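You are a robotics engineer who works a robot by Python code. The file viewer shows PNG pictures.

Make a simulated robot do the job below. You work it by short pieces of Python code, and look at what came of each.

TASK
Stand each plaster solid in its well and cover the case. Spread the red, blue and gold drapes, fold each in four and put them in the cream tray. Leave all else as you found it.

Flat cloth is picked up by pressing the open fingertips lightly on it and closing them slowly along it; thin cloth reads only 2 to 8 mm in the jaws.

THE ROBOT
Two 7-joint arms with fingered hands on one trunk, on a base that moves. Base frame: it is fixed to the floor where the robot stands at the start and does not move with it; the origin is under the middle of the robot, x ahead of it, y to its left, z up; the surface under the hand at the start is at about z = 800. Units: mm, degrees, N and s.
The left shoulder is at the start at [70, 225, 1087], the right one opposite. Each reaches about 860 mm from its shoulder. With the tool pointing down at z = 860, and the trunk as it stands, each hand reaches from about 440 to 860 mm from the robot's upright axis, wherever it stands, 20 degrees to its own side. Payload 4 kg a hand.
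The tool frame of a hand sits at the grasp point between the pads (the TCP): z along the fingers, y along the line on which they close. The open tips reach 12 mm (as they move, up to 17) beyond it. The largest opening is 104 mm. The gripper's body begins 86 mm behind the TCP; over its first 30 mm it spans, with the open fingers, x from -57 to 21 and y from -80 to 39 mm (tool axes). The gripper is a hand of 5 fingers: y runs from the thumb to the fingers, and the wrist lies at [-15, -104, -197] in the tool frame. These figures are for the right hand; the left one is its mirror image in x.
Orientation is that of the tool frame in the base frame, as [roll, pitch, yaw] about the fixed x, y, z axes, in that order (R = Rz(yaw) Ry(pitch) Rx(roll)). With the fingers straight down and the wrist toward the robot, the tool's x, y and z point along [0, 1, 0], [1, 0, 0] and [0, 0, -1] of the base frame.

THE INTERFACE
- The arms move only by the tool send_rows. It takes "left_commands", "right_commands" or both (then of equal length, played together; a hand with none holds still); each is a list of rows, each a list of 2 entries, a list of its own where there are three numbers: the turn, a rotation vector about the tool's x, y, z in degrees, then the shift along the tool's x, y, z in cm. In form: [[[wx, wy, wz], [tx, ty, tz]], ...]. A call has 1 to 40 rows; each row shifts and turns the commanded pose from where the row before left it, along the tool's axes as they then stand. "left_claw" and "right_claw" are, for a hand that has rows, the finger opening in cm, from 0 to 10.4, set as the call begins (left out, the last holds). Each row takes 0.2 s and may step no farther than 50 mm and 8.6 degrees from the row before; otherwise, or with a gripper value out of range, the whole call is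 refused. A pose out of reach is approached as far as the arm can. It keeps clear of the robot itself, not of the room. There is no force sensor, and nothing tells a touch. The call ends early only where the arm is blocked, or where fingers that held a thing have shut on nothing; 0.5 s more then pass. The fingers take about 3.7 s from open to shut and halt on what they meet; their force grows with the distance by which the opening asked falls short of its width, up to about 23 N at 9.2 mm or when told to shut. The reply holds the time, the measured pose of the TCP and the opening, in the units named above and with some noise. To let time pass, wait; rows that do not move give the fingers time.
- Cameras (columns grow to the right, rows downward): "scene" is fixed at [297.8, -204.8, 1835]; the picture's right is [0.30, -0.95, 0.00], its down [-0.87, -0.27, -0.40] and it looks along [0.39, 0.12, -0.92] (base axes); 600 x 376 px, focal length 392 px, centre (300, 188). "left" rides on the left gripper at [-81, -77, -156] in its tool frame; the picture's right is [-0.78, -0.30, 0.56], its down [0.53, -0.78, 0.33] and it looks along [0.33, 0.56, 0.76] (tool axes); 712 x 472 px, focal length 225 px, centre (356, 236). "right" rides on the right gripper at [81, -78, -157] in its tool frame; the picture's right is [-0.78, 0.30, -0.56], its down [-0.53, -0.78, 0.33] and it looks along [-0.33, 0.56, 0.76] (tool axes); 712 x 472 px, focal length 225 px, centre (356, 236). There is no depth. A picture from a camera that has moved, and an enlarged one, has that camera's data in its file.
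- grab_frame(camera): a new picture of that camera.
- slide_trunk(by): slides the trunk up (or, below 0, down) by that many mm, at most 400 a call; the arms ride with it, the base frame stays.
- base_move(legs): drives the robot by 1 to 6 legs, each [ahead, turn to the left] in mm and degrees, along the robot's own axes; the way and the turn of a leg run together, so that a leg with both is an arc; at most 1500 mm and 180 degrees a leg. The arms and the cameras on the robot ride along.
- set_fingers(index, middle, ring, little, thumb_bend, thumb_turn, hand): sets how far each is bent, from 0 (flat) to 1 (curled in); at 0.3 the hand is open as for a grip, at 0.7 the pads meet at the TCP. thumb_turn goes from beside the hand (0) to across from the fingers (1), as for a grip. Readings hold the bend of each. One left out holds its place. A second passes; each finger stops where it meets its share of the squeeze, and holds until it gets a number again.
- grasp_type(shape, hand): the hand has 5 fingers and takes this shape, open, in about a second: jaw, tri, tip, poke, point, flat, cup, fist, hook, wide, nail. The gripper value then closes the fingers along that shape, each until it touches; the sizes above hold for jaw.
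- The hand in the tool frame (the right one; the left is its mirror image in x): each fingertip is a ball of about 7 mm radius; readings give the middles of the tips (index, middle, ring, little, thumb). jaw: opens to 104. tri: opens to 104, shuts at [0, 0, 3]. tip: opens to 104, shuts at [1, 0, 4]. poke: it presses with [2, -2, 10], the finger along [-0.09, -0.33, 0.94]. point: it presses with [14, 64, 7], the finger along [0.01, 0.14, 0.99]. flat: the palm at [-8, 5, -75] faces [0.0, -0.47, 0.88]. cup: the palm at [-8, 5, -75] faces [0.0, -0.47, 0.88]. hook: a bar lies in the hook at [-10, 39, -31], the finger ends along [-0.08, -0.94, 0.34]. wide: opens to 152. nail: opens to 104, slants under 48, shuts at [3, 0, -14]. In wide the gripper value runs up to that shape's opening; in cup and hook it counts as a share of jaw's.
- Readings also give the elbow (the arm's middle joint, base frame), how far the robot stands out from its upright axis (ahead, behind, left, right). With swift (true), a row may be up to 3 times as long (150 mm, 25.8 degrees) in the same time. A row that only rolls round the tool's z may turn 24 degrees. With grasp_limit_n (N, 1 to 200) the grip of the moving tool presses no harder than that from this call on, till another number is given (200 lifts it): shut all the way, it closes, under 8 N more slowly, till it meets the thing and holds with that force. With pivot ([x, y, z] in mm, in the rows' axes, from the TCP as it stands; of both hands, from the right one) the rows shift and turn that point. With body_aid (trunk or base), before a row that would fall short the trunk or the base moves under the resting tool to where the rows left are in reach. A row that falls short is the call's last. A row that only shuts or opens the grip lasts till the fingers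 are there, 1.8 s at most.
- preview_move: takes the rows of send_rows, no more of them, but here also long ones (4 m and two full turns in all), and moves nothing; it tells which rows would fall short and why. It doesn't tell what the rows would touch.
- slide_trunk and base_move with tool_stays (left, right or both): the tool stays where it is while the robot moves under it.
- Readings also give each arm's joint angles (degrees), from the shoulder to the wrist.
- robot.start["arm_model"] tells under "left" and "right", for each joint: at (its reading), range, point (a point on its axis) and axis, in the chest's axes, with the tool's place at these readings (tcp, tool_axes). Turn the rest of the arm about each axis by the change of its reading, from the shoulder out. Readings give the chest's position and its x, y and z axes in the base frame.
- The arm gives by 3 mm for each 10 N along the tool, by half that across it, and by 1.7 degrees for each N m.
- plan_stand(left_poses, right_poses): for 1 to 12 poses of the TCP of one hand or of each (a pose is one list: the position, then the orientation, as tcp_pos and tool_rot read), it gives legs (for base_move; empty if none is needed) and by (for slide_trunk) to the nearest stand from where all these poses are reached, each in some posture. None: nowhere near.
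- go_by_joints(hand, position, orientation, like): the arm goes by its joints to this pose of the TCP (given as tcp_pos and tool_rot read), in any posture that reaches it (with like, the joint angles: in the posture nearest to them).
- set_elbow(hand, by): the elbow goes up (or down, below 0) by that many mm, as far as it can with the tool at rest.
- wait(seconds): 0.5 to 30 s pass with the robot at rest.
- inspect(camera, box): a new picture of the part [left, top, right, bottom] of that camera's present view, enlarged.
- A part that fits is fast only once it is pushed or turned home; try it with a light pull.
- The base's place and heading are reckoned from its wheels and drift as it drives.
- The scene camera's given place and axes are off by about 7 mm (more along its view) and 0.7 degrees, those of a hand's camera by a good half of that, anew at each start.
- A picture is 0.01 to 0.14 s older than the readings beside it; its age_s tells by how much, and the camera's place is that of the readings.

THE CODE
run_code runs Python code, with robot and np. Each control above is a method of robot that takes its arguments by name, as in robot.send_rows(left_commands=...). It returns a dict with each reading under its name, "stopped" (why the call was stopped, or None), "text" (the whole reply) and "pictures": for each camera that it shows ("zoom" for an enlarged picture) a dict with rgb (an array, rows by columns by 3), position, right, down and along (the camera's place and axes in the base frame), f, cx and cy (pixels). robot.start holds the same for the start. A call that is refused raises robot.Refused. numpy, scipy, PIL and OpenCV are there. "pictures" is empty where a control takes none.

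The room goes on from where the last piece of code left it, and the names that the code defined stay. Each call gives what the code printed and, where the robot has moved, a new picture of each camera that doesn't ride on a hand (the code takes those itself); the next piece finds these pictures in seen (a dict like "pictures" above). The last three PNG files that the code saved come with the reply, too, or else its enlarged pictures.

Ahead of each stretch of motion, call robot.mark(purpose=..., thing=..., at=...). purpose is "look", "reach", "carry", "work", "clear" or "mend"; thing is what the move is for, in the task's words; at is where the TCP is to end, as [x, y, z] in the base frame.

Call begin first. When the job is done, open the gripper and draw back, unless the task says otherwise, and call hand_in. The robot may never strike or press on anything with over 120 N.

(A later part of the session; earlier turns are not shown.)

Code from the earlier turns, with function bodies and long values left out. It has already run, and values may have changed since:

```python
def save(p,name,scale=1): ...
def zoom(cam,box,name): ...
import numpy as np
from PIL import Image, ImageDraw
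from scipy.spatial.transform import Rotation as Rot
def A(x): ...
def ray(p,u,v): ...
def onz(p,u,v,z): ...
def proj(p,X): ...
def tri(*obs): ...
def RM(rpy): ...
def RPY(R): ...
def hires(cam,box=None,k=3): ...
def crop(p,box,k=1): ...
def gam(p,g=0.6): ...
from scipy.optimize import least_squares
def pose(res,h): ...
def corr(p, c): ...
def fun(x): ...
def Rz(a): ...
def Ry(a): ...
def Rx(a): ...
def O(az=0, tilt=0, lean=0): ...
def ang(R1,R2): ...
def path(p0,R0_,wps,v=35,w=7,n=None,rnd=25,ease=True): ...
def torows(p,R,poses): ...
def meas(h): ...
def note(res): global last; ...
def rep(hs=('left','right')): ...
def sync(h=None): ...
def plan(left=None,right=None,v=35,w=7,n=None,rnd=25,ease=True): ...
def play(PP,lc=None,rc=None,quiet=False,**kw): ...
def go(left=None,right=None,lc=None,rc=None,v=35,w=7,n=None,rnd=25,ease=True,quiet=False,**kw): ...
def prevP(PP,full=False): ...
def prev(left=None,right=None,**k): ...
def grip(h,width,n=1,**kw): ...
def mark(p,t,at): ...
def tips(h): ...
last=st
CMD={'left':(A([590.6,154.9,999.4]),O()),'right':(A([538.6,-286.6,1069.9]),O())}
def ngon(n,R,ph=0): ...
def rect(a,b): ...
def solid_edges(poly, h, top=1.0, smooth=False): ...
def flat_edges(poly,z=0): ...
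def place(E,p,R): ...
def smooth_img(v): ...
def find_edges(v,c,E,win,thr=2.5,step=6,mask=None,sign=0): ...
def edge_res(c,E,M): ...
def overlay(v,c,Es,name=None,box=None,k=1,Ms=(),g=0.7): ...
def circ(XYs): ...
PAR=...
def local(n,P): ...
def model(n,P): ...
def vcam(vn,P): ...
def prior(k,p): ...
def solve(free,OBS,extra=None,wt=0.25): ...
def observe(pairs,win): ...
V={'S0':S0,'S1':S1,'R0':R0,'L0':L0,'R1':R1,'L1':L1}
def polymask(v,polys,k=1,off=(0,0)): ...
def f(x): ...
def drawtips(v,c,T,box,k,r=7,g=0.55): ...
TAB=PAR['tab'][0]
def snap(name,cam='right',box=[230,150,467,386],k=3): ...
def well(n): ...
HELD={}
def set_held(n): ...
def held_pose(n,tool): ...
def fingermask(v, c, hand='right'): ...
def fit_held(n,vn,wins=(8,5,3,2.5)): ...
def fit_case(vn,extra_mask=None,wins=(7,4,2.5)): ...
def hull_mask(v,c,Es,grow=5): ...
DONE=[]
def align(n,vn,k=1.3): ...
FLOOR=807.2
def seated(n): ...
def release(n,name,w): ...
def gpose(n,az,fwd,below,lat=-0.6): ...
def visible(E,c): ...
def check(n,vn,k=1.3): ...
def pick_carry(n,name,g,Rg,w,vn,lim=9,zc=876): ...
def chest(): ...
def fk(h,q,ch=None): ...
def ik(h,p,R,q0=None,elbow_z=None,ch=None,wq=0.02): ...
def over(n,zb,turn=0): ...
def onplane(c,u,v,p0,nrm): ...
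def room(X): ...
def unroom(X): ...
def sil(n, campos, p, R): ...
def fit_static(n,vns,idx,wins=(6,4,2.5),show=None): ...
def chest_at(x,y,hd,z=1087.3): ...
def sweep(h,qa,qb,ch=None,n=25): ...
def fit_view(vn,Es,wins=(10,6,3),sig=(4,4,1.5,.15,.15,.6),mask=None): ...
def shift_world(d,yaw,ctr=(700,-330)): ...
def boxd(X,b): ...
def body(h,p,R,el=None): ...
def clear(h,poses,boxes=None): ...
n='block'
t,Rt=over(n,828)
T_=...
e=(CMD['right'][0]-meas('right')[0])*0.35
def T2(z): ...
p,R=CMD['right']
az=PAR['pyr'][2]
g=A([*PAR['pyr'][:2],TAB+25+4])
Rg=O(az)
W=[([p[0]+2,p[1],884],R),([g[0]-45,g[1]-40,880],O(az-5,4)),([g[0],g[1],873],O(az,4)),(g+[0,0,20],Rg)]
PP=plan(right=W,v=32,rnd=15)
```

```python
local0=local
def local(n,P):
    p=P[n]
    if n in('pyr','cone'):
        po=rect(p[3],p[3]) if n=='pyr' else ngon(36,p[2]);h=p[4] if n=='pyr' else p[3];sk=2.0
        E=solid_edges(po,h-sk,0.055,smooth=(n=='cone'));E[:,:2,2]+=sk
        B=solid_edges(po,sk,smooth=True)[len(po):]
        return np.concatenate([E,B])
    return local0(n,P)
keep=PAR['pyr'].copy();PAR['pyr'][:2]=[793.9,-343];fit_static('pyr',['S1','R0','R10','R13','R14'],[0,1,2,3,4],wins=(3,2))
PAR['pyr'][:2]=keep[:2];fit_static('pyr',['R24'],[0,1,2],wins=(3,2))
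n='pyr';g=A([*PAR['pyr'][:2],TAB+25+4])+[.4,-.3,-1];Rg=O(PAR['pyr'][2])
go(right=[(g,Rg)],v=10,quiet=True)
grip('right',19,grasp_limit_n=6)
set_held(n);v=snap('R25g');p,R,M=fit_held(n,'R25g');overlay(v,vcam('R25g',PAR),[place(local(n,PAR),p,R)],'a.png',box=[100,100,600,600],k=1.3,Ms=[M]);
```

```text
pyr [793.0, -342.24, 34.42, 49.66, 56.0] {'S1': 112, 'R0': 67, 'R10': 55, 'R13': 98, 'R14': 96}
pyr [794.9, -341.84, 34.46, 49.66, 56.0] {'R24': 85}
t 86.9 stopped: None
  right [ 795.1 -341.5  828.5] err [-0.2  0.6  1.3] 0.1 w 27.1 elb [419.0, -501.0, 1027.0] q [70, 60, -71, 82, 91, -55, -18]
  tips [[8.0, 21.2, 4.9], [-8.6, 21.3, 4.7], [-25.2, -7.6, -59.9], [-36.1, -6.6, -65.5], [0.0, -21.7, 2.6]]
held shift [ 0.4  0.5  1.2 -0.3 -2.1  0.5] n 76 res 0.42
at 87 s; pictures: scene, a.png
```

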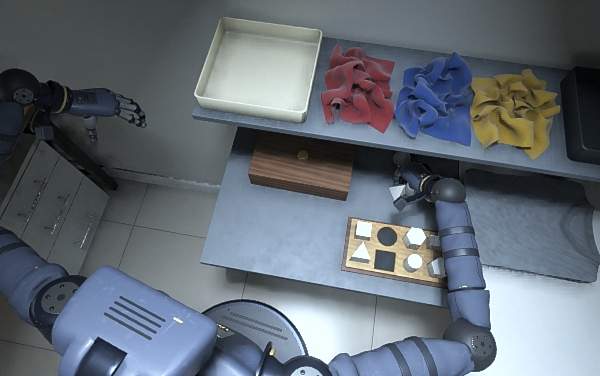

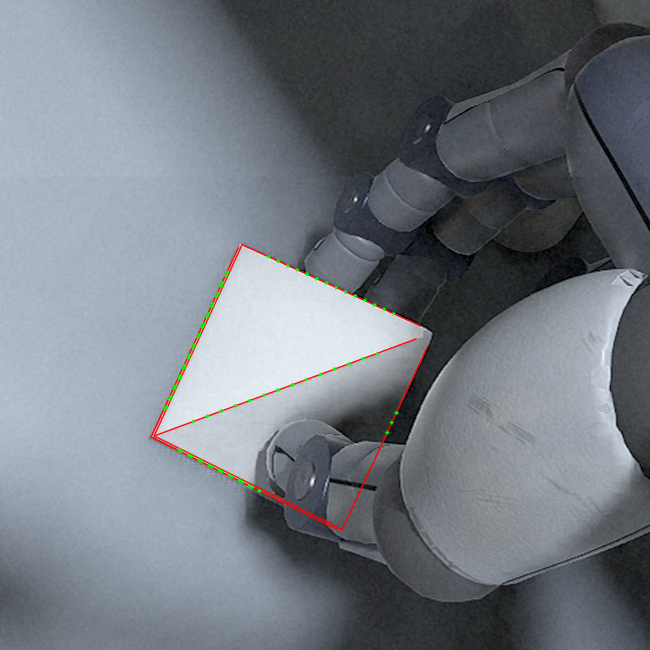

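```python
p,R=CMD['right'];mark('carry','plaster pyramid',over(n,FLOOR)[0])
go(right=[(p+[-2,0,14],R),(p+[-18,2,30],O(24))],v=14,rnd=8)
v=snap('R25');p,R,M=fit_held(n,'R25');print(p,RPY(R));overlay(v,vcam('R25',PAR),[place(local(n,PAR),p,R)],'a.png',box=[100,100,600,600],k=1.3,Ms=[M]);
```

```text
STOPPED t: 88.5
left_tcp_pos: [645.9, 369.5, 1019.7]
left_tool_rot: [179.9, 0.0, 40.1]
left_width: 103.7
left_shape: jaw
left_bend: [0.3, 0.3, 0.3, 0.3, 0.3, 0.97]
left_fingertips: [[-5.5, 57.9, 3.0], [10.4, 58.4, 4.0], [27.6, 60.2, 0.2], [43.2, 56.7, -18.7], [-0.2, -58.6, 1.6]]
left_joint angles: [68.2, 76.9, -39.5, 101.2, 107.0, -85.9, -23.8]
left_elbow: [333.0, 543.0, 1064.0]
right_tcp_pos: [776.4, -340.5, 858.6]
right_tool_rot: [179.8, 0.0, 113.9]
right_width: 18.1
right_shape: tri
right_bend: [0.63, 0.62, 0.95, 0.96, 0.63, 1.0]
right_fingertips: [[9.0, 15.6, 4.1], [-8.9, 17.0, 3.9], [-24.6, -7.1,
t 88.5 stopped: stopped in row 5 (right hand): the held thing left the tool; the commanded pose is now the measured one
  right [ 776.4 -340.5  858.6] err [-0.9 -0.4  1.4] 0.2 w 18.1 elb [400.0, -515.0, 1040.0] q [73, 64, -71, 92, 81, -56, 3]
held shift [-2.8  2.4  2.4 -0.3  1.   9.1] n 74 res 0.51
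[ 774.5 -338.3  833. ] [-1.3 -0.7 33.4]
at 88 s; pictures: scene, a.png
```

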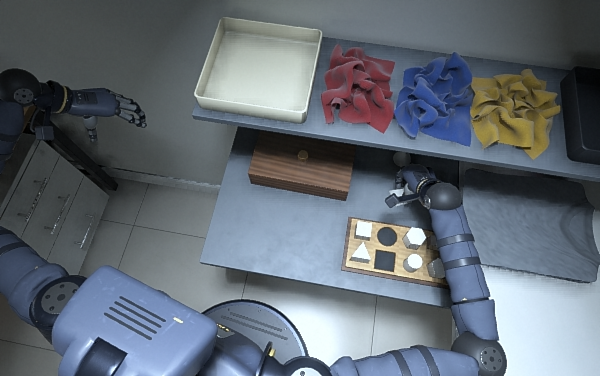

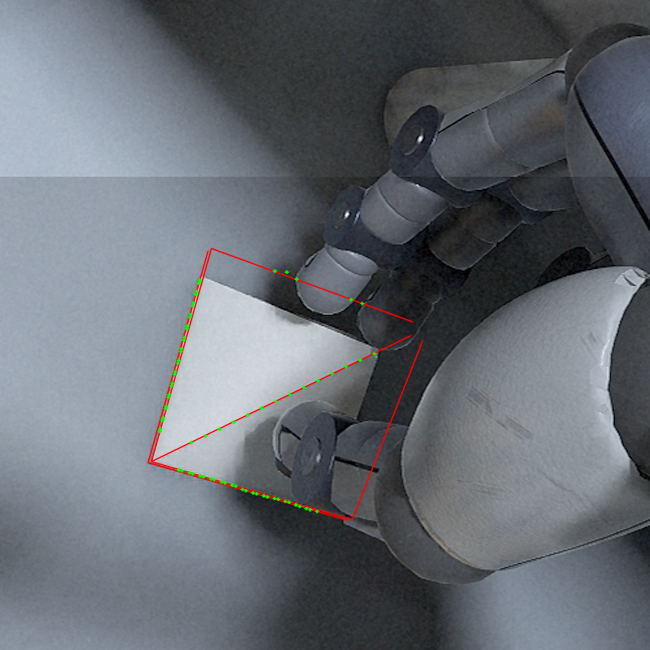

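```python
sync('right')
local=local0;PAR['pyr'][3:5]=[50.28,54.12];PAR['pyr'][:3]=[796.1,-342,34.6]
v=snap('R26',box=[280,200,400,320],k=6);print(last['right_fingertips'])
overlay(v,vcam('R26',PAR),[model('pyr',PAR)],'b.png',box=[0,0,720,720],k=1.3,g=.6);
```

```text
[[9.0, 15.6, 4.1], [-8.9, 17.0, 3.9], [-24.6, -7.1, -55.7], [-35.4, -9.4, -62.1], [-0.4, -17.2, 2.7]]
at 88 s; pictures: b.png
```

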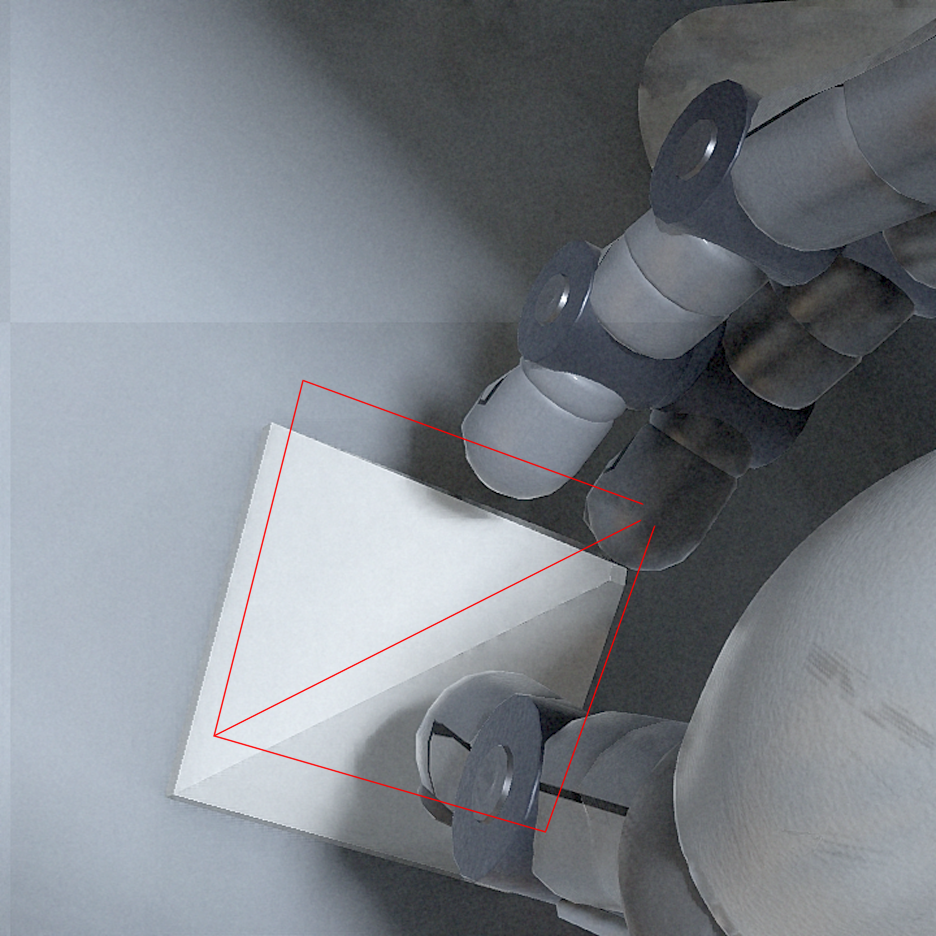

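```python
c=crop(vcam('R26',PAR),[0,0,720,720],1.3)
a=onz(c,271,423,TAB+1);b=onz(c,173,796,TAB+1);e=(a-b)[:2];az=np.degrees(np.arctan2(e[1],e[0]));ctr=(a+b)/2+Rz(az)@A([0,-25.1,0]);print(a,b,np.linalg.norm(e),az,ctr)
PAR['pyr'][:3]=[*ctr[:2],az];fit_static('pyr',['R26'],[0,1,2],wins=(6,4))
g=A([*PAR['pyr'][:2],TAB+24+4])+[.4,-.4,-1.2];Rg=O(PAR['pyr'][2]);mark('mend','plaster pyramid',g)
go(right=[(g+[0,0,22],Rg),(g,Rg)],v=10,rnd=6,rc=42)
grip('right',0,grasp_limit_n=10)
grip('right',0,n=3)
```

```text
[ 793.9 -308.9  800.2] [ 752.  -337.4  800.2] 50.666650189381876 34.27621925286962 [ 787.1 -343.9  800.2]
pyr [787.51, -344.18, 34.13, 50.28, 54.12] {'R26': 60}
t 89.9 stopped: None
  right [ 788.3 -345.   826.2] err [ 0.4 -0.4  0.2] 0.3 w 40.4 elb [412.0, -505.0, 1025.0] q [69, 61, -70, 83, 90, -54, -17]
t 91.4 stopped: None
  right [ 788.4 -344.7  827.1] err [ 0.5 -0.1  1.1] 0.3 w 27.1 elb [412.0, -506.0, 1026.0] q [69, 61, -70, 83, 90, -54, -17]
  tips [[8.4, 20.8, 4.1], [-7.4, 21.5, 4.0], [-24.9, -7.1, -61.1], [-35.9, -7.9, -67.2], [-0.1, -22.9, 3.1]]
t 92.3 stopped: None
  right [ 788.3 -344.7  827.1] err [ 0.4 -0.1  1.1] 0.3 w 27.1 elb [412.0, -506.0, 1026.0] q [69, 61, -70, 83, 90, -54, -17]
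  tips [[8.4, 20.8, 4.1], [-7.4, 21.5, 4.0], [-25.1, -5.2, -64.0], [-37.3, -5.8, -69.7], [-0.1, -22.9, 3.1]]
at 92 s; pictures: scene
```

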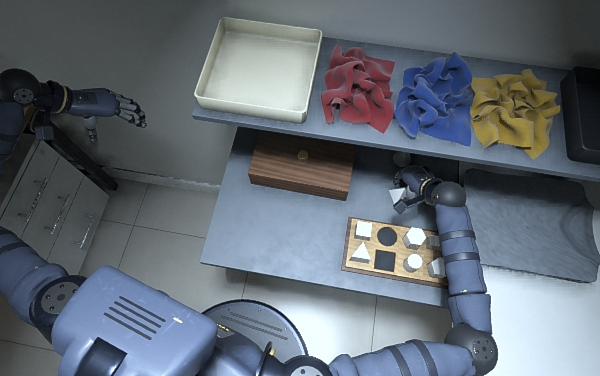

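```python
va=snap('R27',box=[280,200,400,320],k=6);set_held('pyr')
p,R=CMD['right'];mark('carry','plaster pyramid',over('pyr',FLOOR)[0])
go(right=[(p+[0,0,6],R)],n=3);print(last['right_fingertips'])
vb=snap('R28',box=[280,200,400,320],k=6)
ia=overlay(va,vcam('R27',PAR),[model('pyr',PAR)],box=[0,0,720,720],k=.9)
ib=overlay(vb,vcam('R28',PAR),[place(local('pyr',PAR),*held_pose('pyr',vb['tool']))],box=[0,0,720,720],k=.9)
Image.fromarray(np.hstack([ia,ib])).save('a.png')
```

```text
t 93.2 stopped: None
  right [ 788.3 -344.7  831.5] err [ 0.4 -0.1 -0.5] 0.3 w 26.8 elb [412.1, -506.0, 1027.0] q [69, 61, -70, 84, 90, -55, -16]
[[8.4, 20.8, 4.1], [-7.4, 21.5, 4.0], [-25.1, -5.2, -64.0], [-37.0, -5.1, -71.7], [-0.1, -22.9, 3.1]]
at 93 s; pictures: scene, a.png
```

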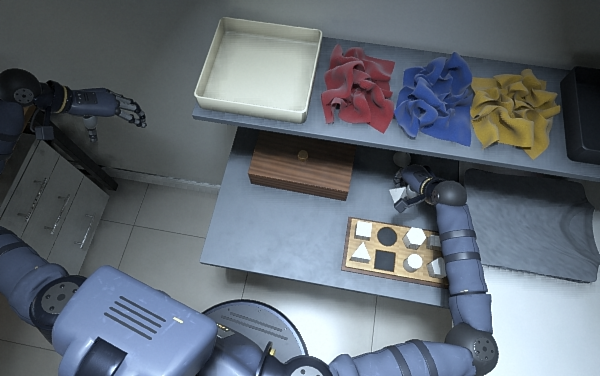

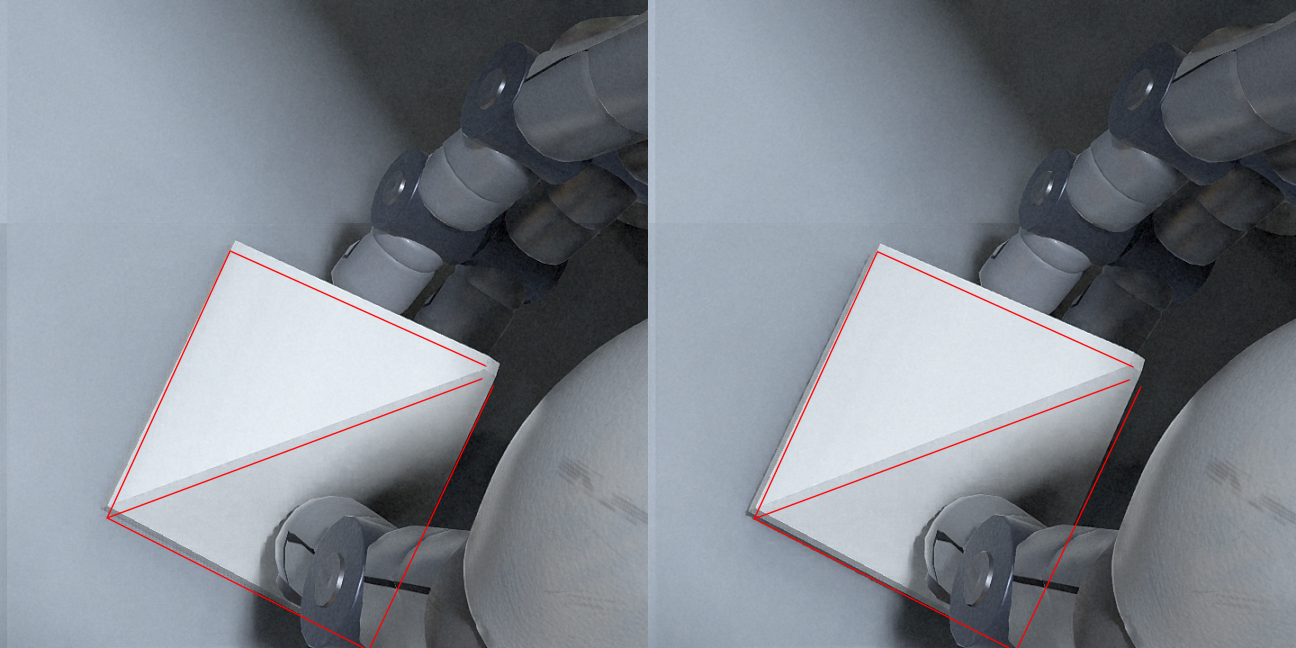

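```python
def local(n,P):
    p=P[n]
    if n in('pyr','cone'):
        po=rect(p[3],p[3]) if n=='pyr' else ngon(36,p[2]);h=p[4] if n=='pyr' else p[3];sk=2.0
        E=solid_edges(po,h-sk,0.055,smooth=(n=='cone'));E[:,:2,2]+=sk
        return E
    return local0(n,P)
PAR['pyr'][3:5]=[50,56]
p,R,M=fit_held('pyr','R28',wins=(12,8,5,4));print(p,RPY(R))
p,R=CMD['right'];t,Rt=over('pyr',827)
W=[(p+[-3,0,14],R),(t+unroom([140,0,4]),Rt),(t+unroom([30,0,3]),Rt),(t,Rt)]
PP=plan(right=W,v=25,w=6,rnd=15)
if prevP(PP) and clear('right',PP['right'])>5:
    play(PP);snap('R29');T_=align('pyr','R29',1.3)
```

```text
held shift [-2.8  1.7  3.2 -1.9 -1.8 -1.5] n 58 res 0.32
[ 785.5 -343.4  806.8] [-2.4 -0.3 32.6]
preview 13 rows: every row is in reach
clearance right {'shelf': (41, 1)}
t 96.3 stopped: None
  right [ 591.  -343.1  851.2] err [-0.1 -0.1 -0.4] 0.2 w 25.0 elb [239.0, -556.0, 1093.0] q [62, 95, -71, 133, 66, -50, 39]
held shift [ 0.2  1.  -1.5 -0.5  0.5 -0. ] n 55 res 0.14
case shift [-0.04, -0.58, 0.01, 0.13] n 27 res 0.1
bottom [ 588.6 -339.   825.2] well [ 588.8 -340.3] d [0.13, -1.34] dyaw 0.05 tilt [0.6 0.5]
at 96 s; pictures: scene, a.png
```

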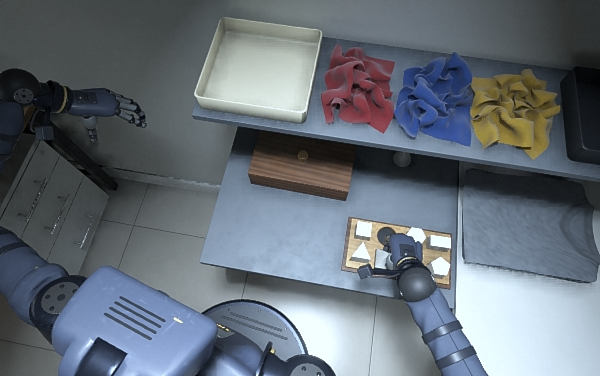

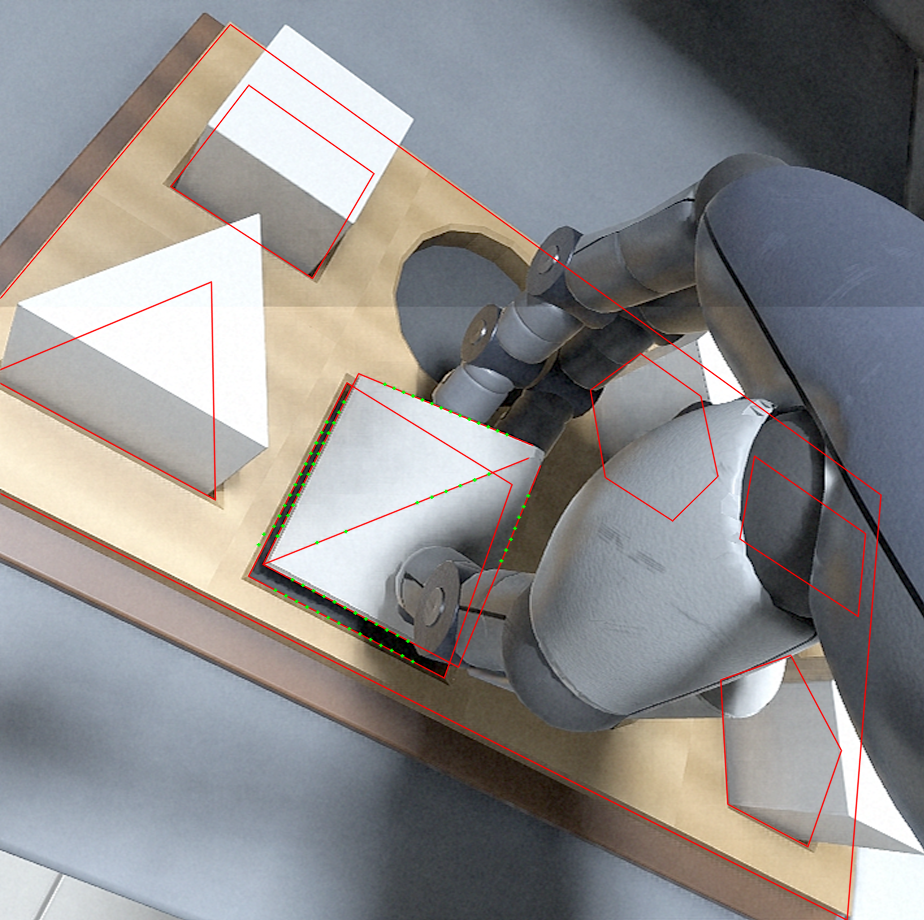

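```python
v=snap('R30',box=[288,235,392,335],k=6);c=crop(vcam('R30',PAR),[0,0,624,600],2);save(gam(c,.8),'a.png')
print(last['right_width'],last['right_fingertips'])
```

```text
25.0 [[9.7, 19.1, 4.0], [-9.2, 19.5, 4.9], [-24.8, -4.0, -64.6], [-37.0, -5.1, -71.7], [0.2, -20.9, 3.1]]
at 96 s; pictures: a.png
```

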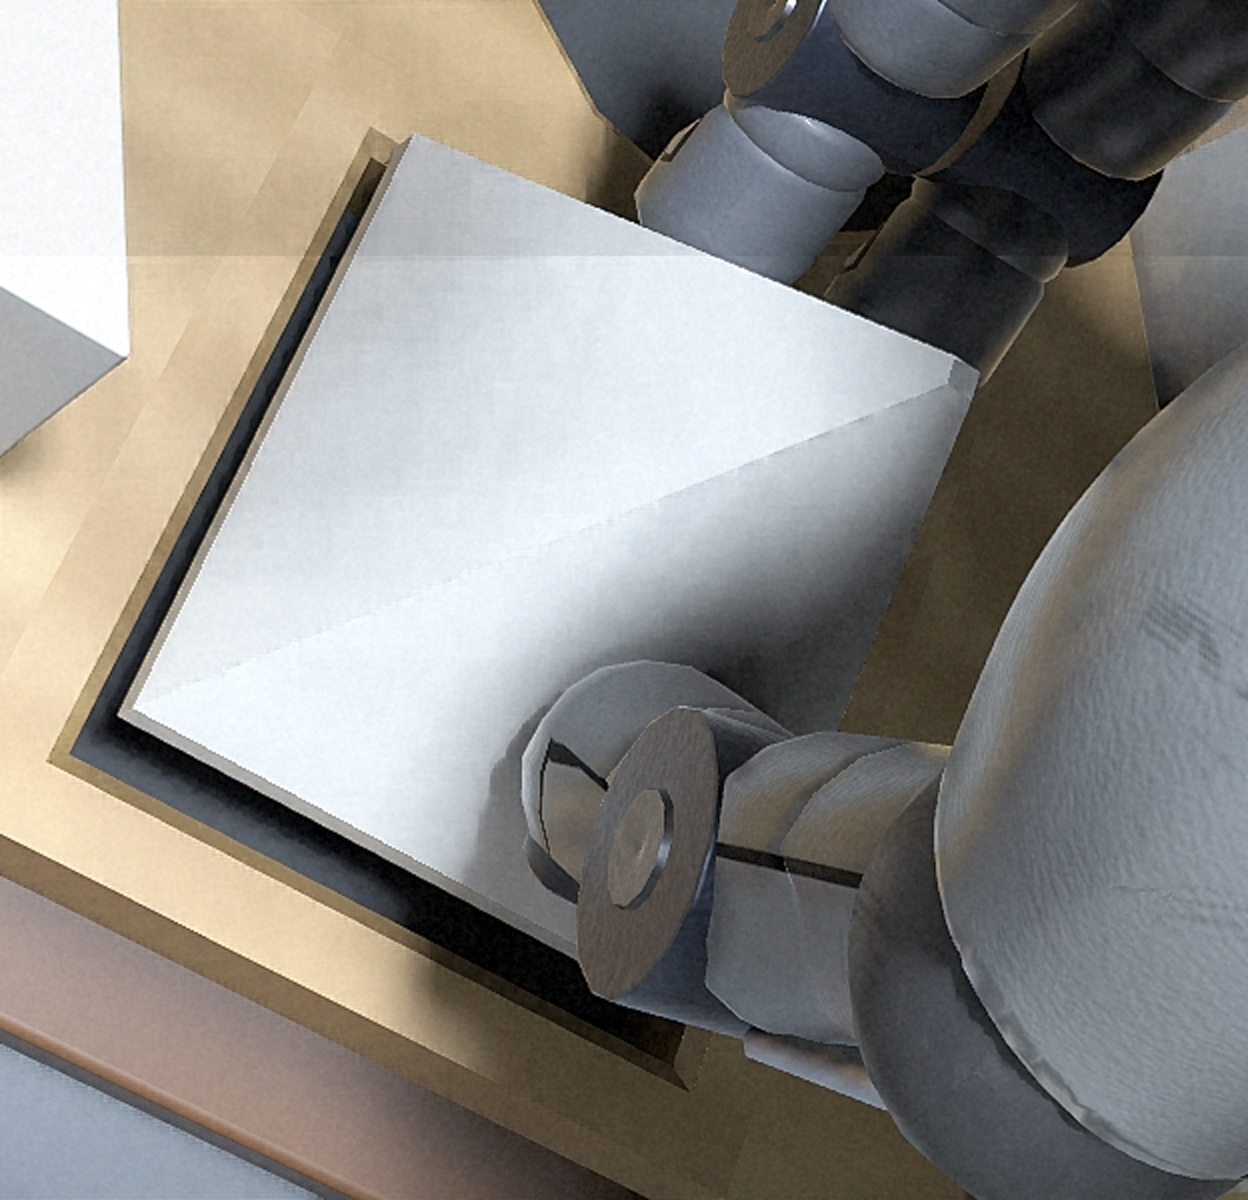

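```python
p0,R0_=held_pose('pyr',v['tool'])
def lined(c,X,Y,u):
    a,b=proj(c,[X,Y]);t=(b-a)/np.linalg.norm(b-a);d=A(u)-a;return d[1]*t[0]-d[0]*t[1]
def f(x):
    R=Rot.from_rotvec(np.radians(x[3:6])).as_matrix()@R0_;p=p0+x[:3];s,h,tp=x[6:9];Wd=lambda *q:p+R@A(q)
    r=[proj(c,Wd(-25,25,0))-(117,714),proj(c,Wd(-25,25,s))-(133,709),proj(c,Wd(25,25,0))-(396,150),proj(c,Wd(25,25,s))-(414,134),
       proj(c,Wd(-tp,tp,h))-(947,382),proj(c,Wd(tp,tp,h))-(953,353),proj(c,Wd(tp,-tp,h))-(979,371),proj(c,Wd(-tp,-tp,h))-(972,398),
       [lined(c,Wd(-25,25,0),Wd(-25,-25,0),(578,962)),lined(c,Wd(-25,25,s),Wd(-25,-25,s),(578,947)),lined(c,Wd(-25,-25,s),Wd(-tp,-tp,h),(840,728))],[(h-55)/1.5]]
    return np.concatenate(r)
so=least_squares(f,A([0,0,0,0,0,0,2,55,1.]));x=so.x;pp=p0+x[:3];RR=Rot.from_rotvec(np.radians(x[3:6])).as_matrix()@R0_;print(pp,RPY(RR),x[6:],np.abs(so.fun).max(),v['tool'][0])
def f2(y):
    Wd=lambda a,b:A([y[0],y[1],y[2]])+Rz(y[3])@A([a,b,0])
    return np.r_[proj(c,Wd(-26,26))-(71,752),proj(c,Wd(26,26))-(371,157),proj(c,Wd(-26,-26))-(673,1062)]
s2=least_squares(f2,A([588.8,-340.3,817.8,7.4]));print(s2.x,s2.fun)
```

```text
[ 590.1 -340.   821.4] [0.9 2.6 7.4] [ 3.2 55.5  1. ] 2.2999693054907766 [ 591.  -343.1  851.2]
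[ 589.2 -340.4  817.3    7.7] [ 0.  0.  0. -0. -0.  0.]
at 96 s; pictures: none, as the robot has not moved
```

```python
dR=Rz(7.6)@RR.T;dR=Rot.from_rotvec(Rot.from_matrix(dR).as_rotvec()*0.8).as_matrix();pc,Rc=CMD['right'];t=v['tool'][0]
T3=lambda z:(A([589.2,-340.4,z])+dR@(t-pp)+(pc-t)*.8,dR@Rc)
go(right=[T3(821),T3(FLOOR)],v=5,rnd=1);check('pyr','R31',1.2)
```

```text
t 97.5 stopped: None
  right [ 589.8 -342.5  845.2] err [0.7 0.8 7.9] 0.6 w 22.9 elb [232.0, -555.0, 1096.0] q [61, 96, -73, 134, 60, -46, 42]
at 98 s; pictures: scene, a.png
```

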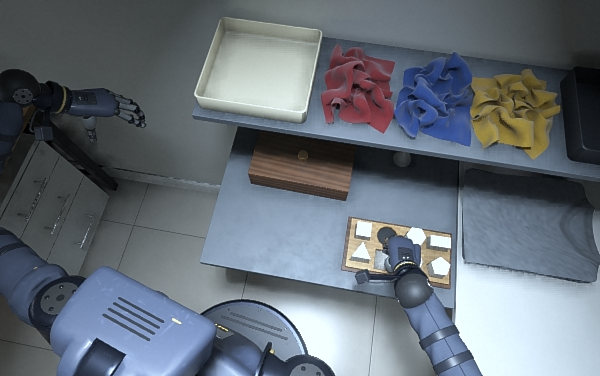

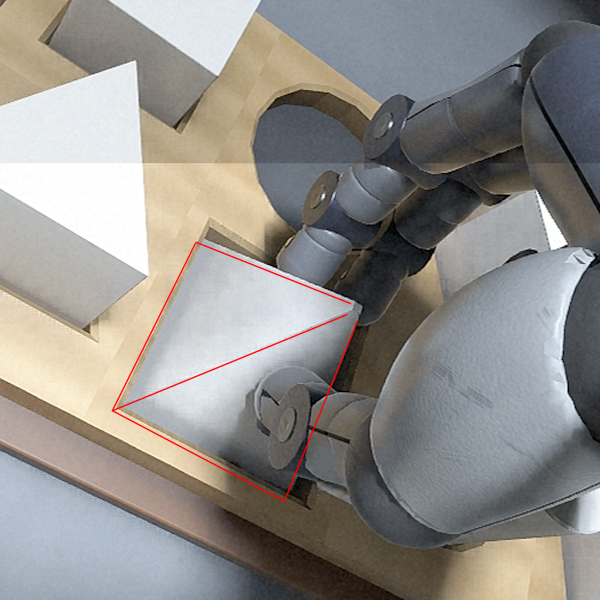

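```python
print(last['right_fingertips'],last['right_bend'])
Lx=hires('left',[380,0,560,110],6);Lx['tool']=meas('left');save(gam(Lx,.7),'b.png')
Sx=hires('scene',[340,205,460,300],6);save(gam(Sx,.8),'c.png',1.3)
v=snap('R32',box=[288,195,462,345],k=6);c=vcam('R32',PAR);overlay(v,c,[seated(k) for k in('pyr','hex','cyl')],'a.png',box=[0,0,1044,900],g=.5);
```

```text
[[9.4, 15.8, 3.6], [-8.2, 16.2, 3.5], [-24.8, -4.0, -64.6], [-37.0, -5.1, -71.7], [-0.1, -17.8, 2.7]] [0.64, 0.64, 1.0, 1.0, 0.61, 1.0]
at 98 s; pictures: b.png, c.png, a.png
```

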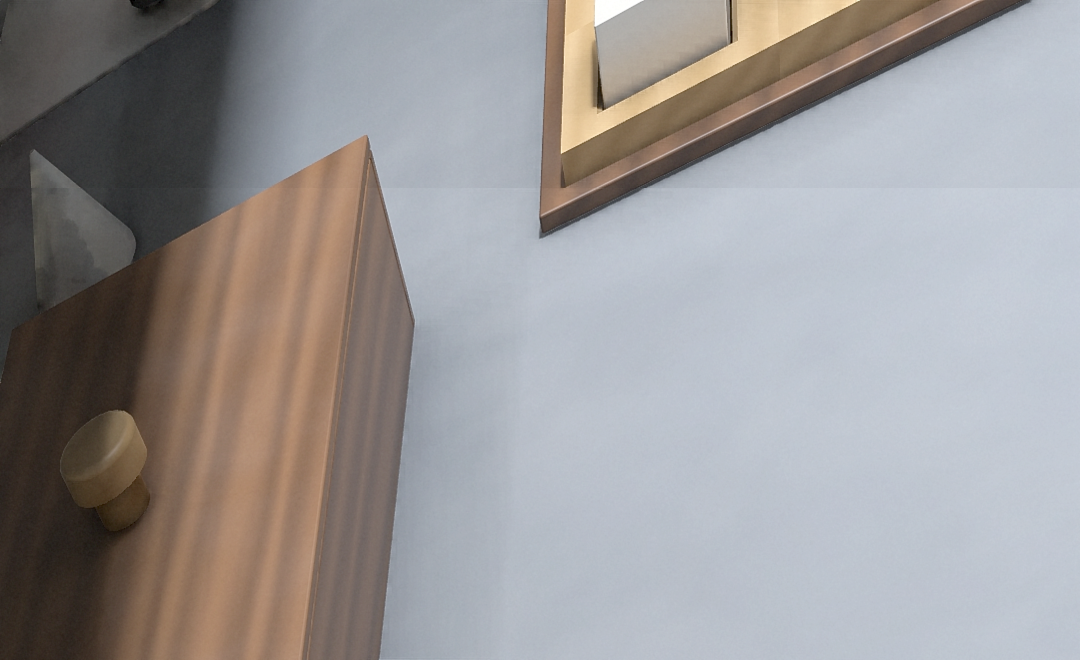

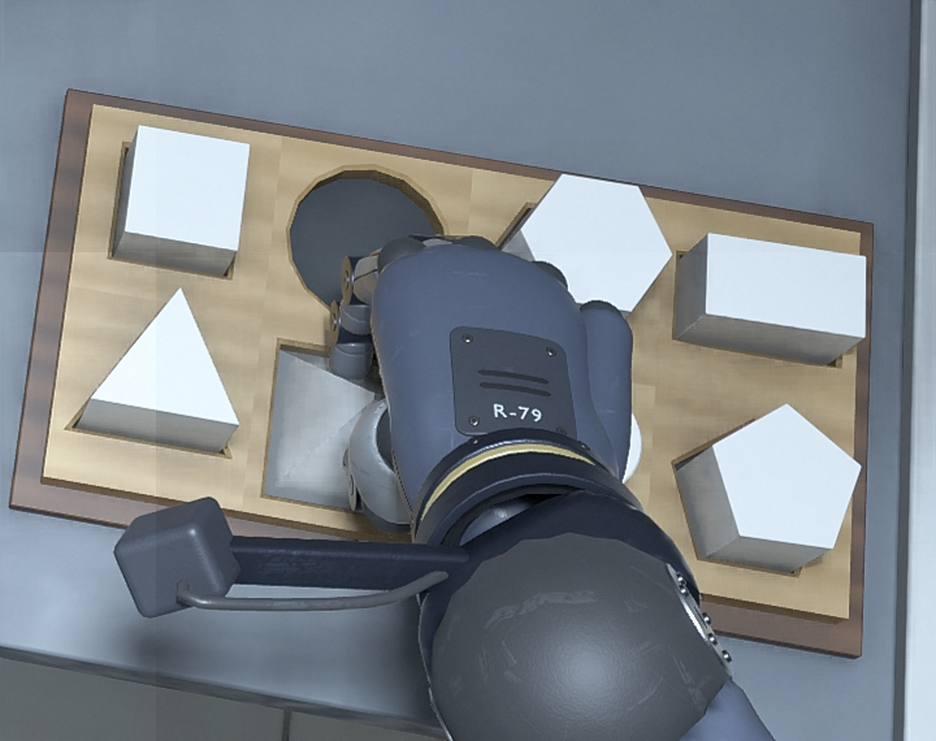

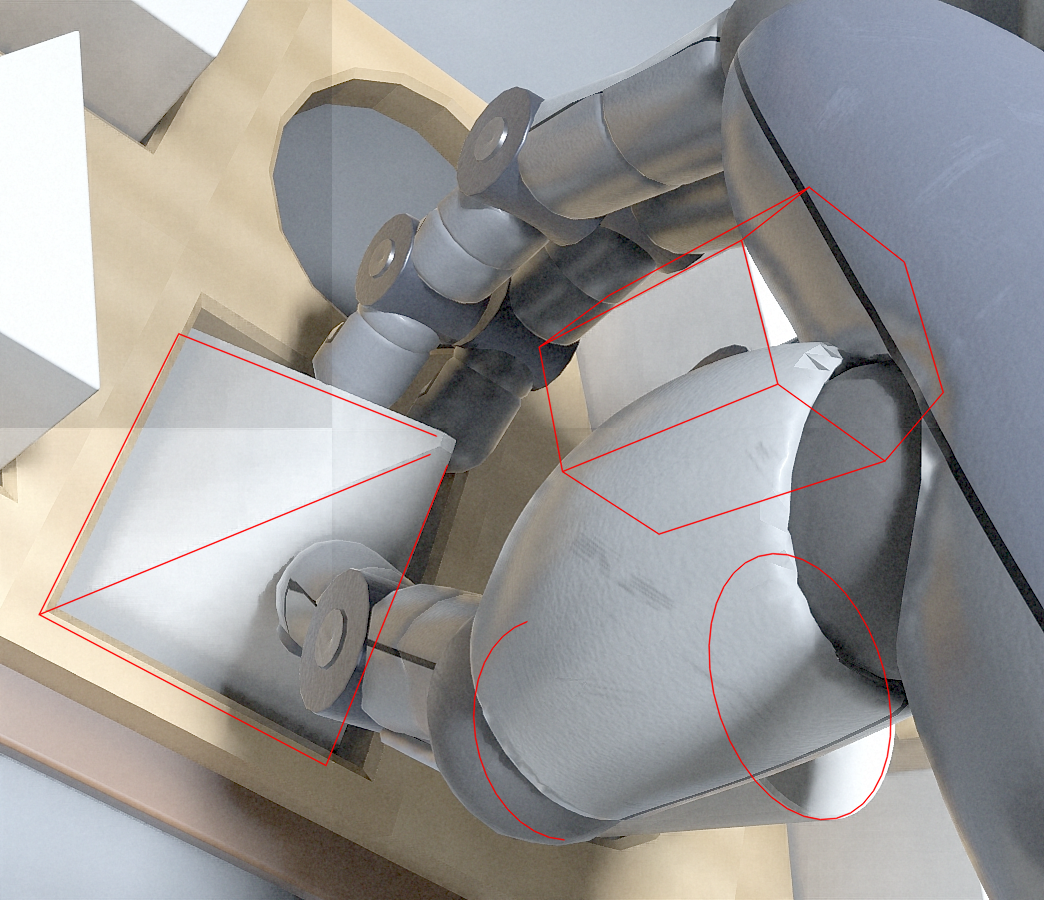

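```python
p,R=CMD['right'];mark('clear','plaster pyramid',p+[0,0,50]);DONE.append('pyr')
go(right=[(p+[0,0,9],R)],n=4,rc=40,ease=False)
p,R=CMD['right']
g=A([*PAR['cone'][:2],TAB+24+4]);Rg=O(30);mark('reach','plaster cone',g)
W=[([p[0]+3,p[1],886],R),([g[0]-130,g[1]-10,884],O(25,12)),([g[0]-6,g[1]-3,872],O(30,15)),(g+[0,0,22],O(30,2))]
PP=plan(right=W,v=34,rnd=15)
if prevP(PP) and clear('right',PP['right'])>5:
    play(PP,rc=44);snap('R33');PAR['cone'][2:]=[26,60.5];fit_static('cone',['R33'],[0,1],show='R33')
    Sx=hires('scene',[340,205,460,300],6);overlay(Sx,corr(Sx,PAR['scene']),[],'b.png',box=[0,0,720,570])
```

```text
t 98.8 stopped: None
  right [ 589.6 -342.4  846.4] err [0.5 0.9 0.1] 0.2 w 39.4 elb [233.0, -555.0, 1096.0] q [61, 96, -72, 134, 61, -47, 42]
preview 15 rows: every row is in reach
clearance right {'shelf': (11, 14)}
t 102.3 stopped: None
  right [ 906.2 -323.4  849.7] err [0.7 0.3 0.5] 0.3 w 42.2 elb [508.0, -420.0, 1032.0] q [78, 39, -70, 50, 91, -57, -26]
cone [904.63, -323.7, 26.0, 60.5] {'R33': 48}
at 102 s; pictures: scene, a.png, b.png
```

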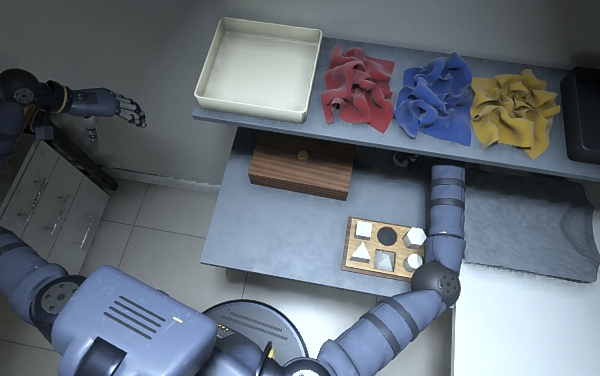

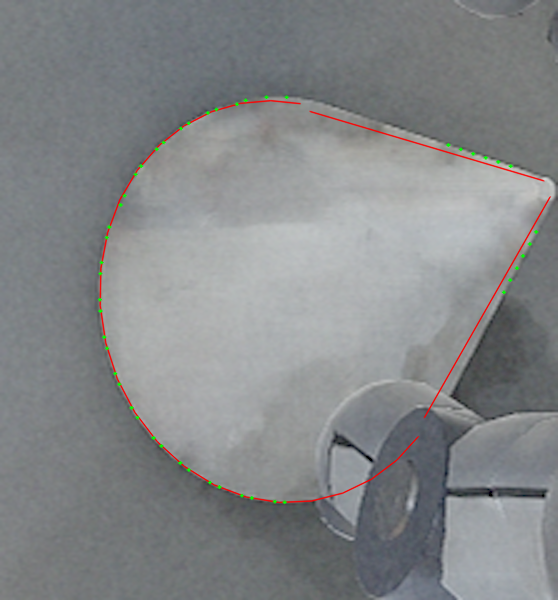

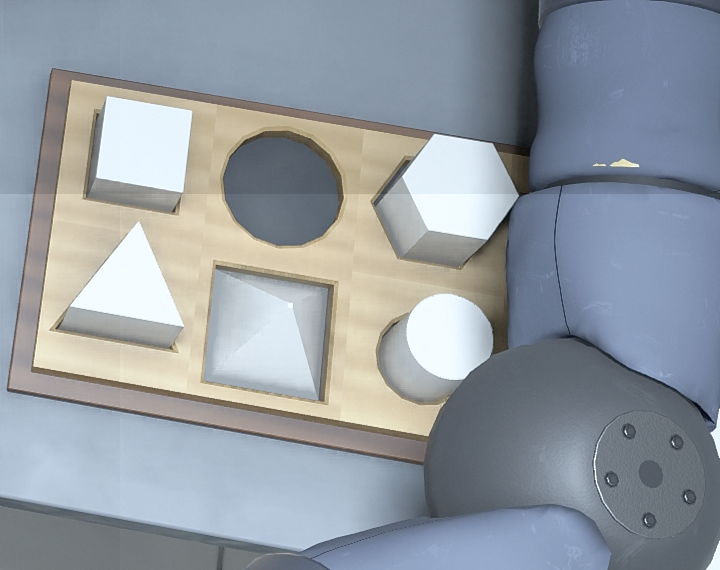

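```python
def local(n,P):
    p=P[n]
    if n=='pyr':
        E=solid_edges(rect(p[3],p[3]),p[4]-3,0.04);E[:,:2,2]+=3;return E
    if n=='cone':
        po=ngon(36,p[2]);return solid_edges(po,3,smooth=True)[36:]
    return local0(n,P)
sil0=sil
def sil(n,campos,p,R):
    if n!='cone': return sil0(n,campos,p,R)
    r,h=PAR[n][2:4];top=0.04;cl=R.T@(campos-p)-[0,0,3];k=r*(1-top)/(h-3)
    d=np.hypot(*cl[:2]);cs=np.clip((r-k*cl[2])/d,-1,1);a0=np.arctan2(cl[1],cl[0]);E=[]
    for sg in(1,-1):
        a=a0+sg*np.arccos(cs);e=A([np.cos(a),np.sin(a),0]);nn=(cl/np.linalg.norm(cl))
        E.append([e*r+[0,0,3],e*r*top+[0,0,h],nn,nn])
    return A(E)
def fit_held(n,vn,wins=(8,5,3,2.5),zsig=2,zshift=0):
    v=V[vn];c=corr(v,PAR[v['cam']]);E0=local(n,PAR);p0,R0_=held_pose(n,v['tool']);p0=p0+[0,0,zshift];x=np.zeros(6)
    if n in('cone','cyl'): E0=np.concatenate([E0,sil(n,c['position'],p0,R0_)])
    ctr=v['tool'][0];mk=fingermask(v,c)
    def ps(x):
        Rr=Rot.from_rotvec(np.radians(x[3:])).as_matrix();return ctr+Rr@(p0-ctr)+x[:3],Rr@R0_
    for w in wins:
        M=find_edges(v,c,place(E0,*ps(x)),w,mask=mk,thr=2)
        def f(x):
            a=edge_res(c,place(E0,*ps(x)),M);return np.r_[np.sign(a)*np.sqrt(np.log1p((a/(w*.3))**2)),x/A([3,3,zsig,4,4,5])]
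        x=least_squares(f,x+1e-3).x
    p,R=ps(x);t=v['tool'];HELD[n]=(t[1].T@(p-t[0]),t[1].T@R);global EH;EH=place(E0,p,R)
    print('held shift',x,'n',len(M),'res',np.median(abs(edge_res(c,EH,M))).round(2));return p,R,M
fit_static('cone',['R33'],[0,1,2,3],wins=(4,3,2))
n='cone';g=A([*PAR[n][:2],TAB+22+4])+Rz(30)@A([-.85,-.3,0])+[-.5,-.3,-.5];Rg=O(30)
go(right=[(g+[0,0,12],Rg),(g,Rg)],v=8,rnd=4,rc=47,quiet=True)
grip('right',0,grasp_limit_n=10);grip('right',0,n=3)
set_held(n);snap('R34');print(fit_held(n,'R34',zsig=.3)[0])
p,R=CMD['right'];mark('carry','plaster cone',over(n,FLOOR,22.7)[0])
go(right=[(p+[0,0,6],R)],n=3)
v=snap('R35');p,R,M=fit_held(n,'R35');print(p,RPY(R));overlay(v,vcam('R35',PAR),[EH],'a.png',box=[100,100,600,600],k=1.3,Ms=[M],g=.5);
```

```text
cone [905.42, -323.93, 26.05, 60.36] {'R33': 54}
t 105.3 stopped: None
  right [ 905.1 -324.3  825.7] err [0.8 0.6 1. ] 0.4 w 29.0 elb [511.0, -414.0, 1024.0] q [76, 38, -70, 48, 90, -56, -27]
  tips [[8.4, 21.5, 3.9], [-7.7, 20.4, 4.0], [-24.9, -7.1, -59.6], [-36.4, -7.3, -65.7], [-0.5, -24.4, 3.2]]
t 106.2 stopped: None
  right [ 905.  -324.4  825.5] err [0.7 0.5 0.8] 0.4 w 29.5 elb [511.0, -414.0, 1024.0] q [76, 38, -70, 48, 90, -56, -27]
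  tips [[8.4, 21.5, 3.9], [-7.7, 20.4, 4.0], [-24.8, -6.4, -65.0], [-36.9, -6.6, -70.5], [-0.5, -24.4, 3.2]]
held shift [-0.5 -0.3 -0.1  0.2  0.9 -0.2] n 44 res 0.1
[ 904.6 -324.1  799.1]
t 107.1 stopped: None
  right [ 905.1 -324.4  830.2] err [ 0.8  0.5 -0.5] 0.2 w 28.9 elb [512.0, -414.0, 1026.0] q [77, 38, -70, 48, 90, -57, -26]
held shift [ 0.6  0.6 -1.2  0.1  3.  -0.1] n 45 res 0.09
[ 903.8 -323.5  802.7] [ 0.2  4.1 -0.3]
at 107 s; pictures: scene, a.png
```

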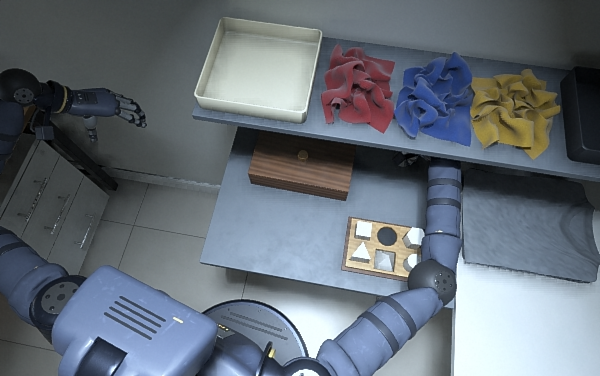

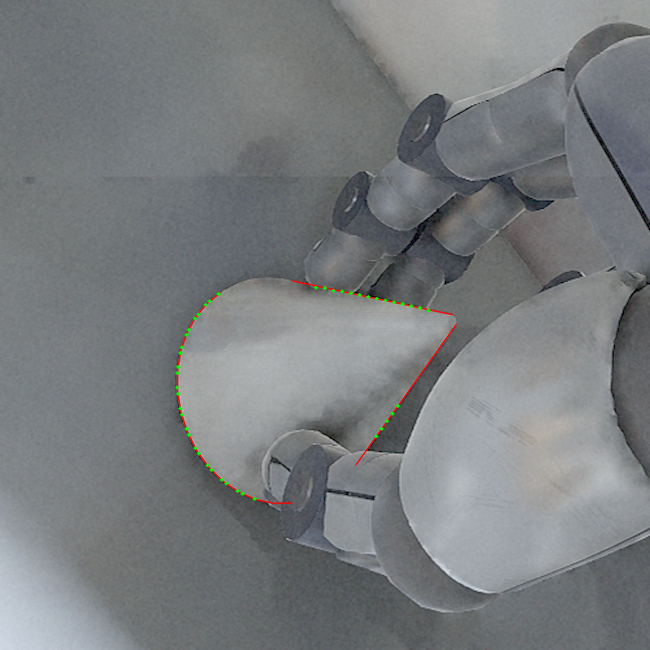

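```python
p,R=CMD['right'];t,Rt=over(n,829,22.7)
W=[(p+[-4,0,12],R),(t+unroom([130,0,2]),Rt),(t+unroom([40,0,4]),Rt),(t,Rt)]
PP=plan(right=W,v=30,w=6,rnd=15)
if prevP(PP) and clear('right',PP['right'])>5:
    play(PP);snap('R36');T_=align(n,'R36',1.3)
```

```text
preview 11 rows: every row is in reach
clearance right {'shelf': (24, 3)}
STOPPED t: 109.4
left_tcp_pos: [645.8, 368.9, 1019.8]
left_tool_rot: [180.0, 0.0, 40.2]
left_width: 103.7
left_shape: jaw
left_bend: [0.3, 0.3, 0.3, 0.3, 0.3, 0.97]
left_fingertips: [[-5.5, 57.9, 3.0], [10.4, 58.4, 4.0], [27.6, 60.2, 0.2], [43.2, 56.7, -18.7], [-0.2, -58.6, 1.6]]
left_joint angles: [68.3, 76.8, -39.4, 101.1, 107.0, -86.0, -23.7]
left_elbow: [333.0, 543.0, 1063.0]
right_tcp_pos: [663.5, -330.5, 857.4]
right_tool_rot: [176.4, 2.3, 119.8]
right_width: 9.7
right_shape: tri
right_bend: [0.7, 0.71, 1.0, 1.0, 0.66, 1.0]
right_fingertips: [[7.8, 7.7, 3.5], [-8.5, 6.9, 2.1], [-24.6, -6.3, -61.
t 109.4 stopped: stopped in row 11 (right hand): the held thing left the tool; the commanded pose is now the measured one
  right [ 663.5 -330.5  857.4] err [9.8 1.5 0.8] 0.3 w 9.7 elb [298.0, -551.0, 1066.0] q [68, 84, -72, 118, 79, -47, 6]
held shift [-1.2  0.8  0.3  0.5  0.1  0.2] n 14 res 0.77
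case shift [-0.65, -1.0, 0.01, 0.23] n 21 res 0.07
bottom [ 663.  -328.7  830.1] well [ 653.6 -332.1] d [-9.42, -3.47] dyaw 0 tilt [ 0.1 -0.7]
at 110 s; pictures: scene, a.png
```

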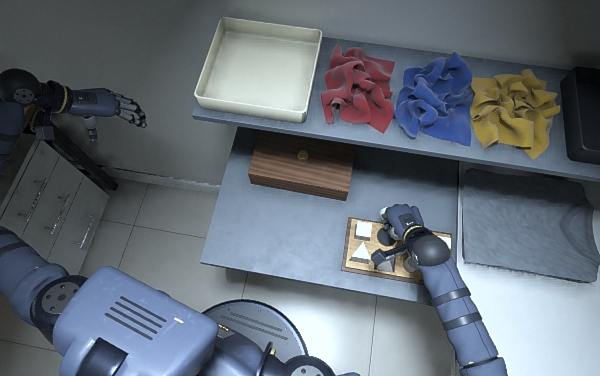

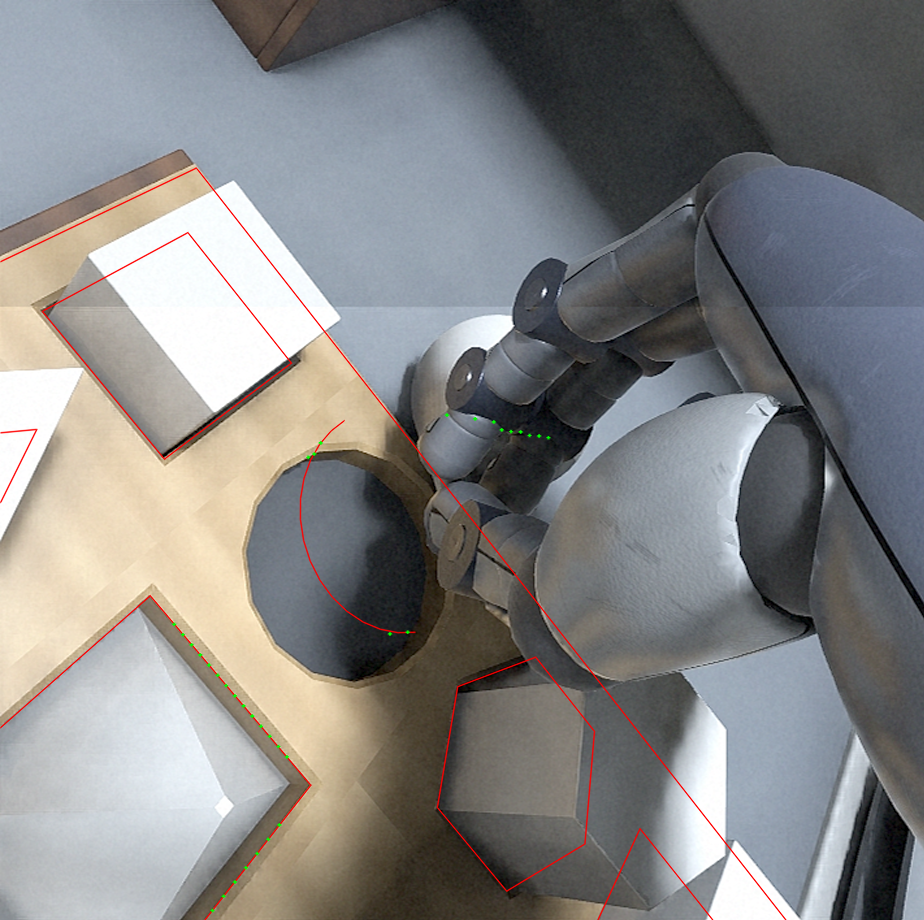

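```python
sync('right')
Lx=hires('left',[400,0,560,80],6);Lx['tool']=meas('left');save(gam(Lx,.7),'b.png')
Sx=hires('scene',[350,185,450,270],6);save(gam(Sx,.8),'c.png',1.4)
v=snap('R37',box=[310,205,410,305],k=6);save(gam(v,.7),'a.png',1.3)
```

```text
at 110 s; pictures: b.png, c.png, a.png
```

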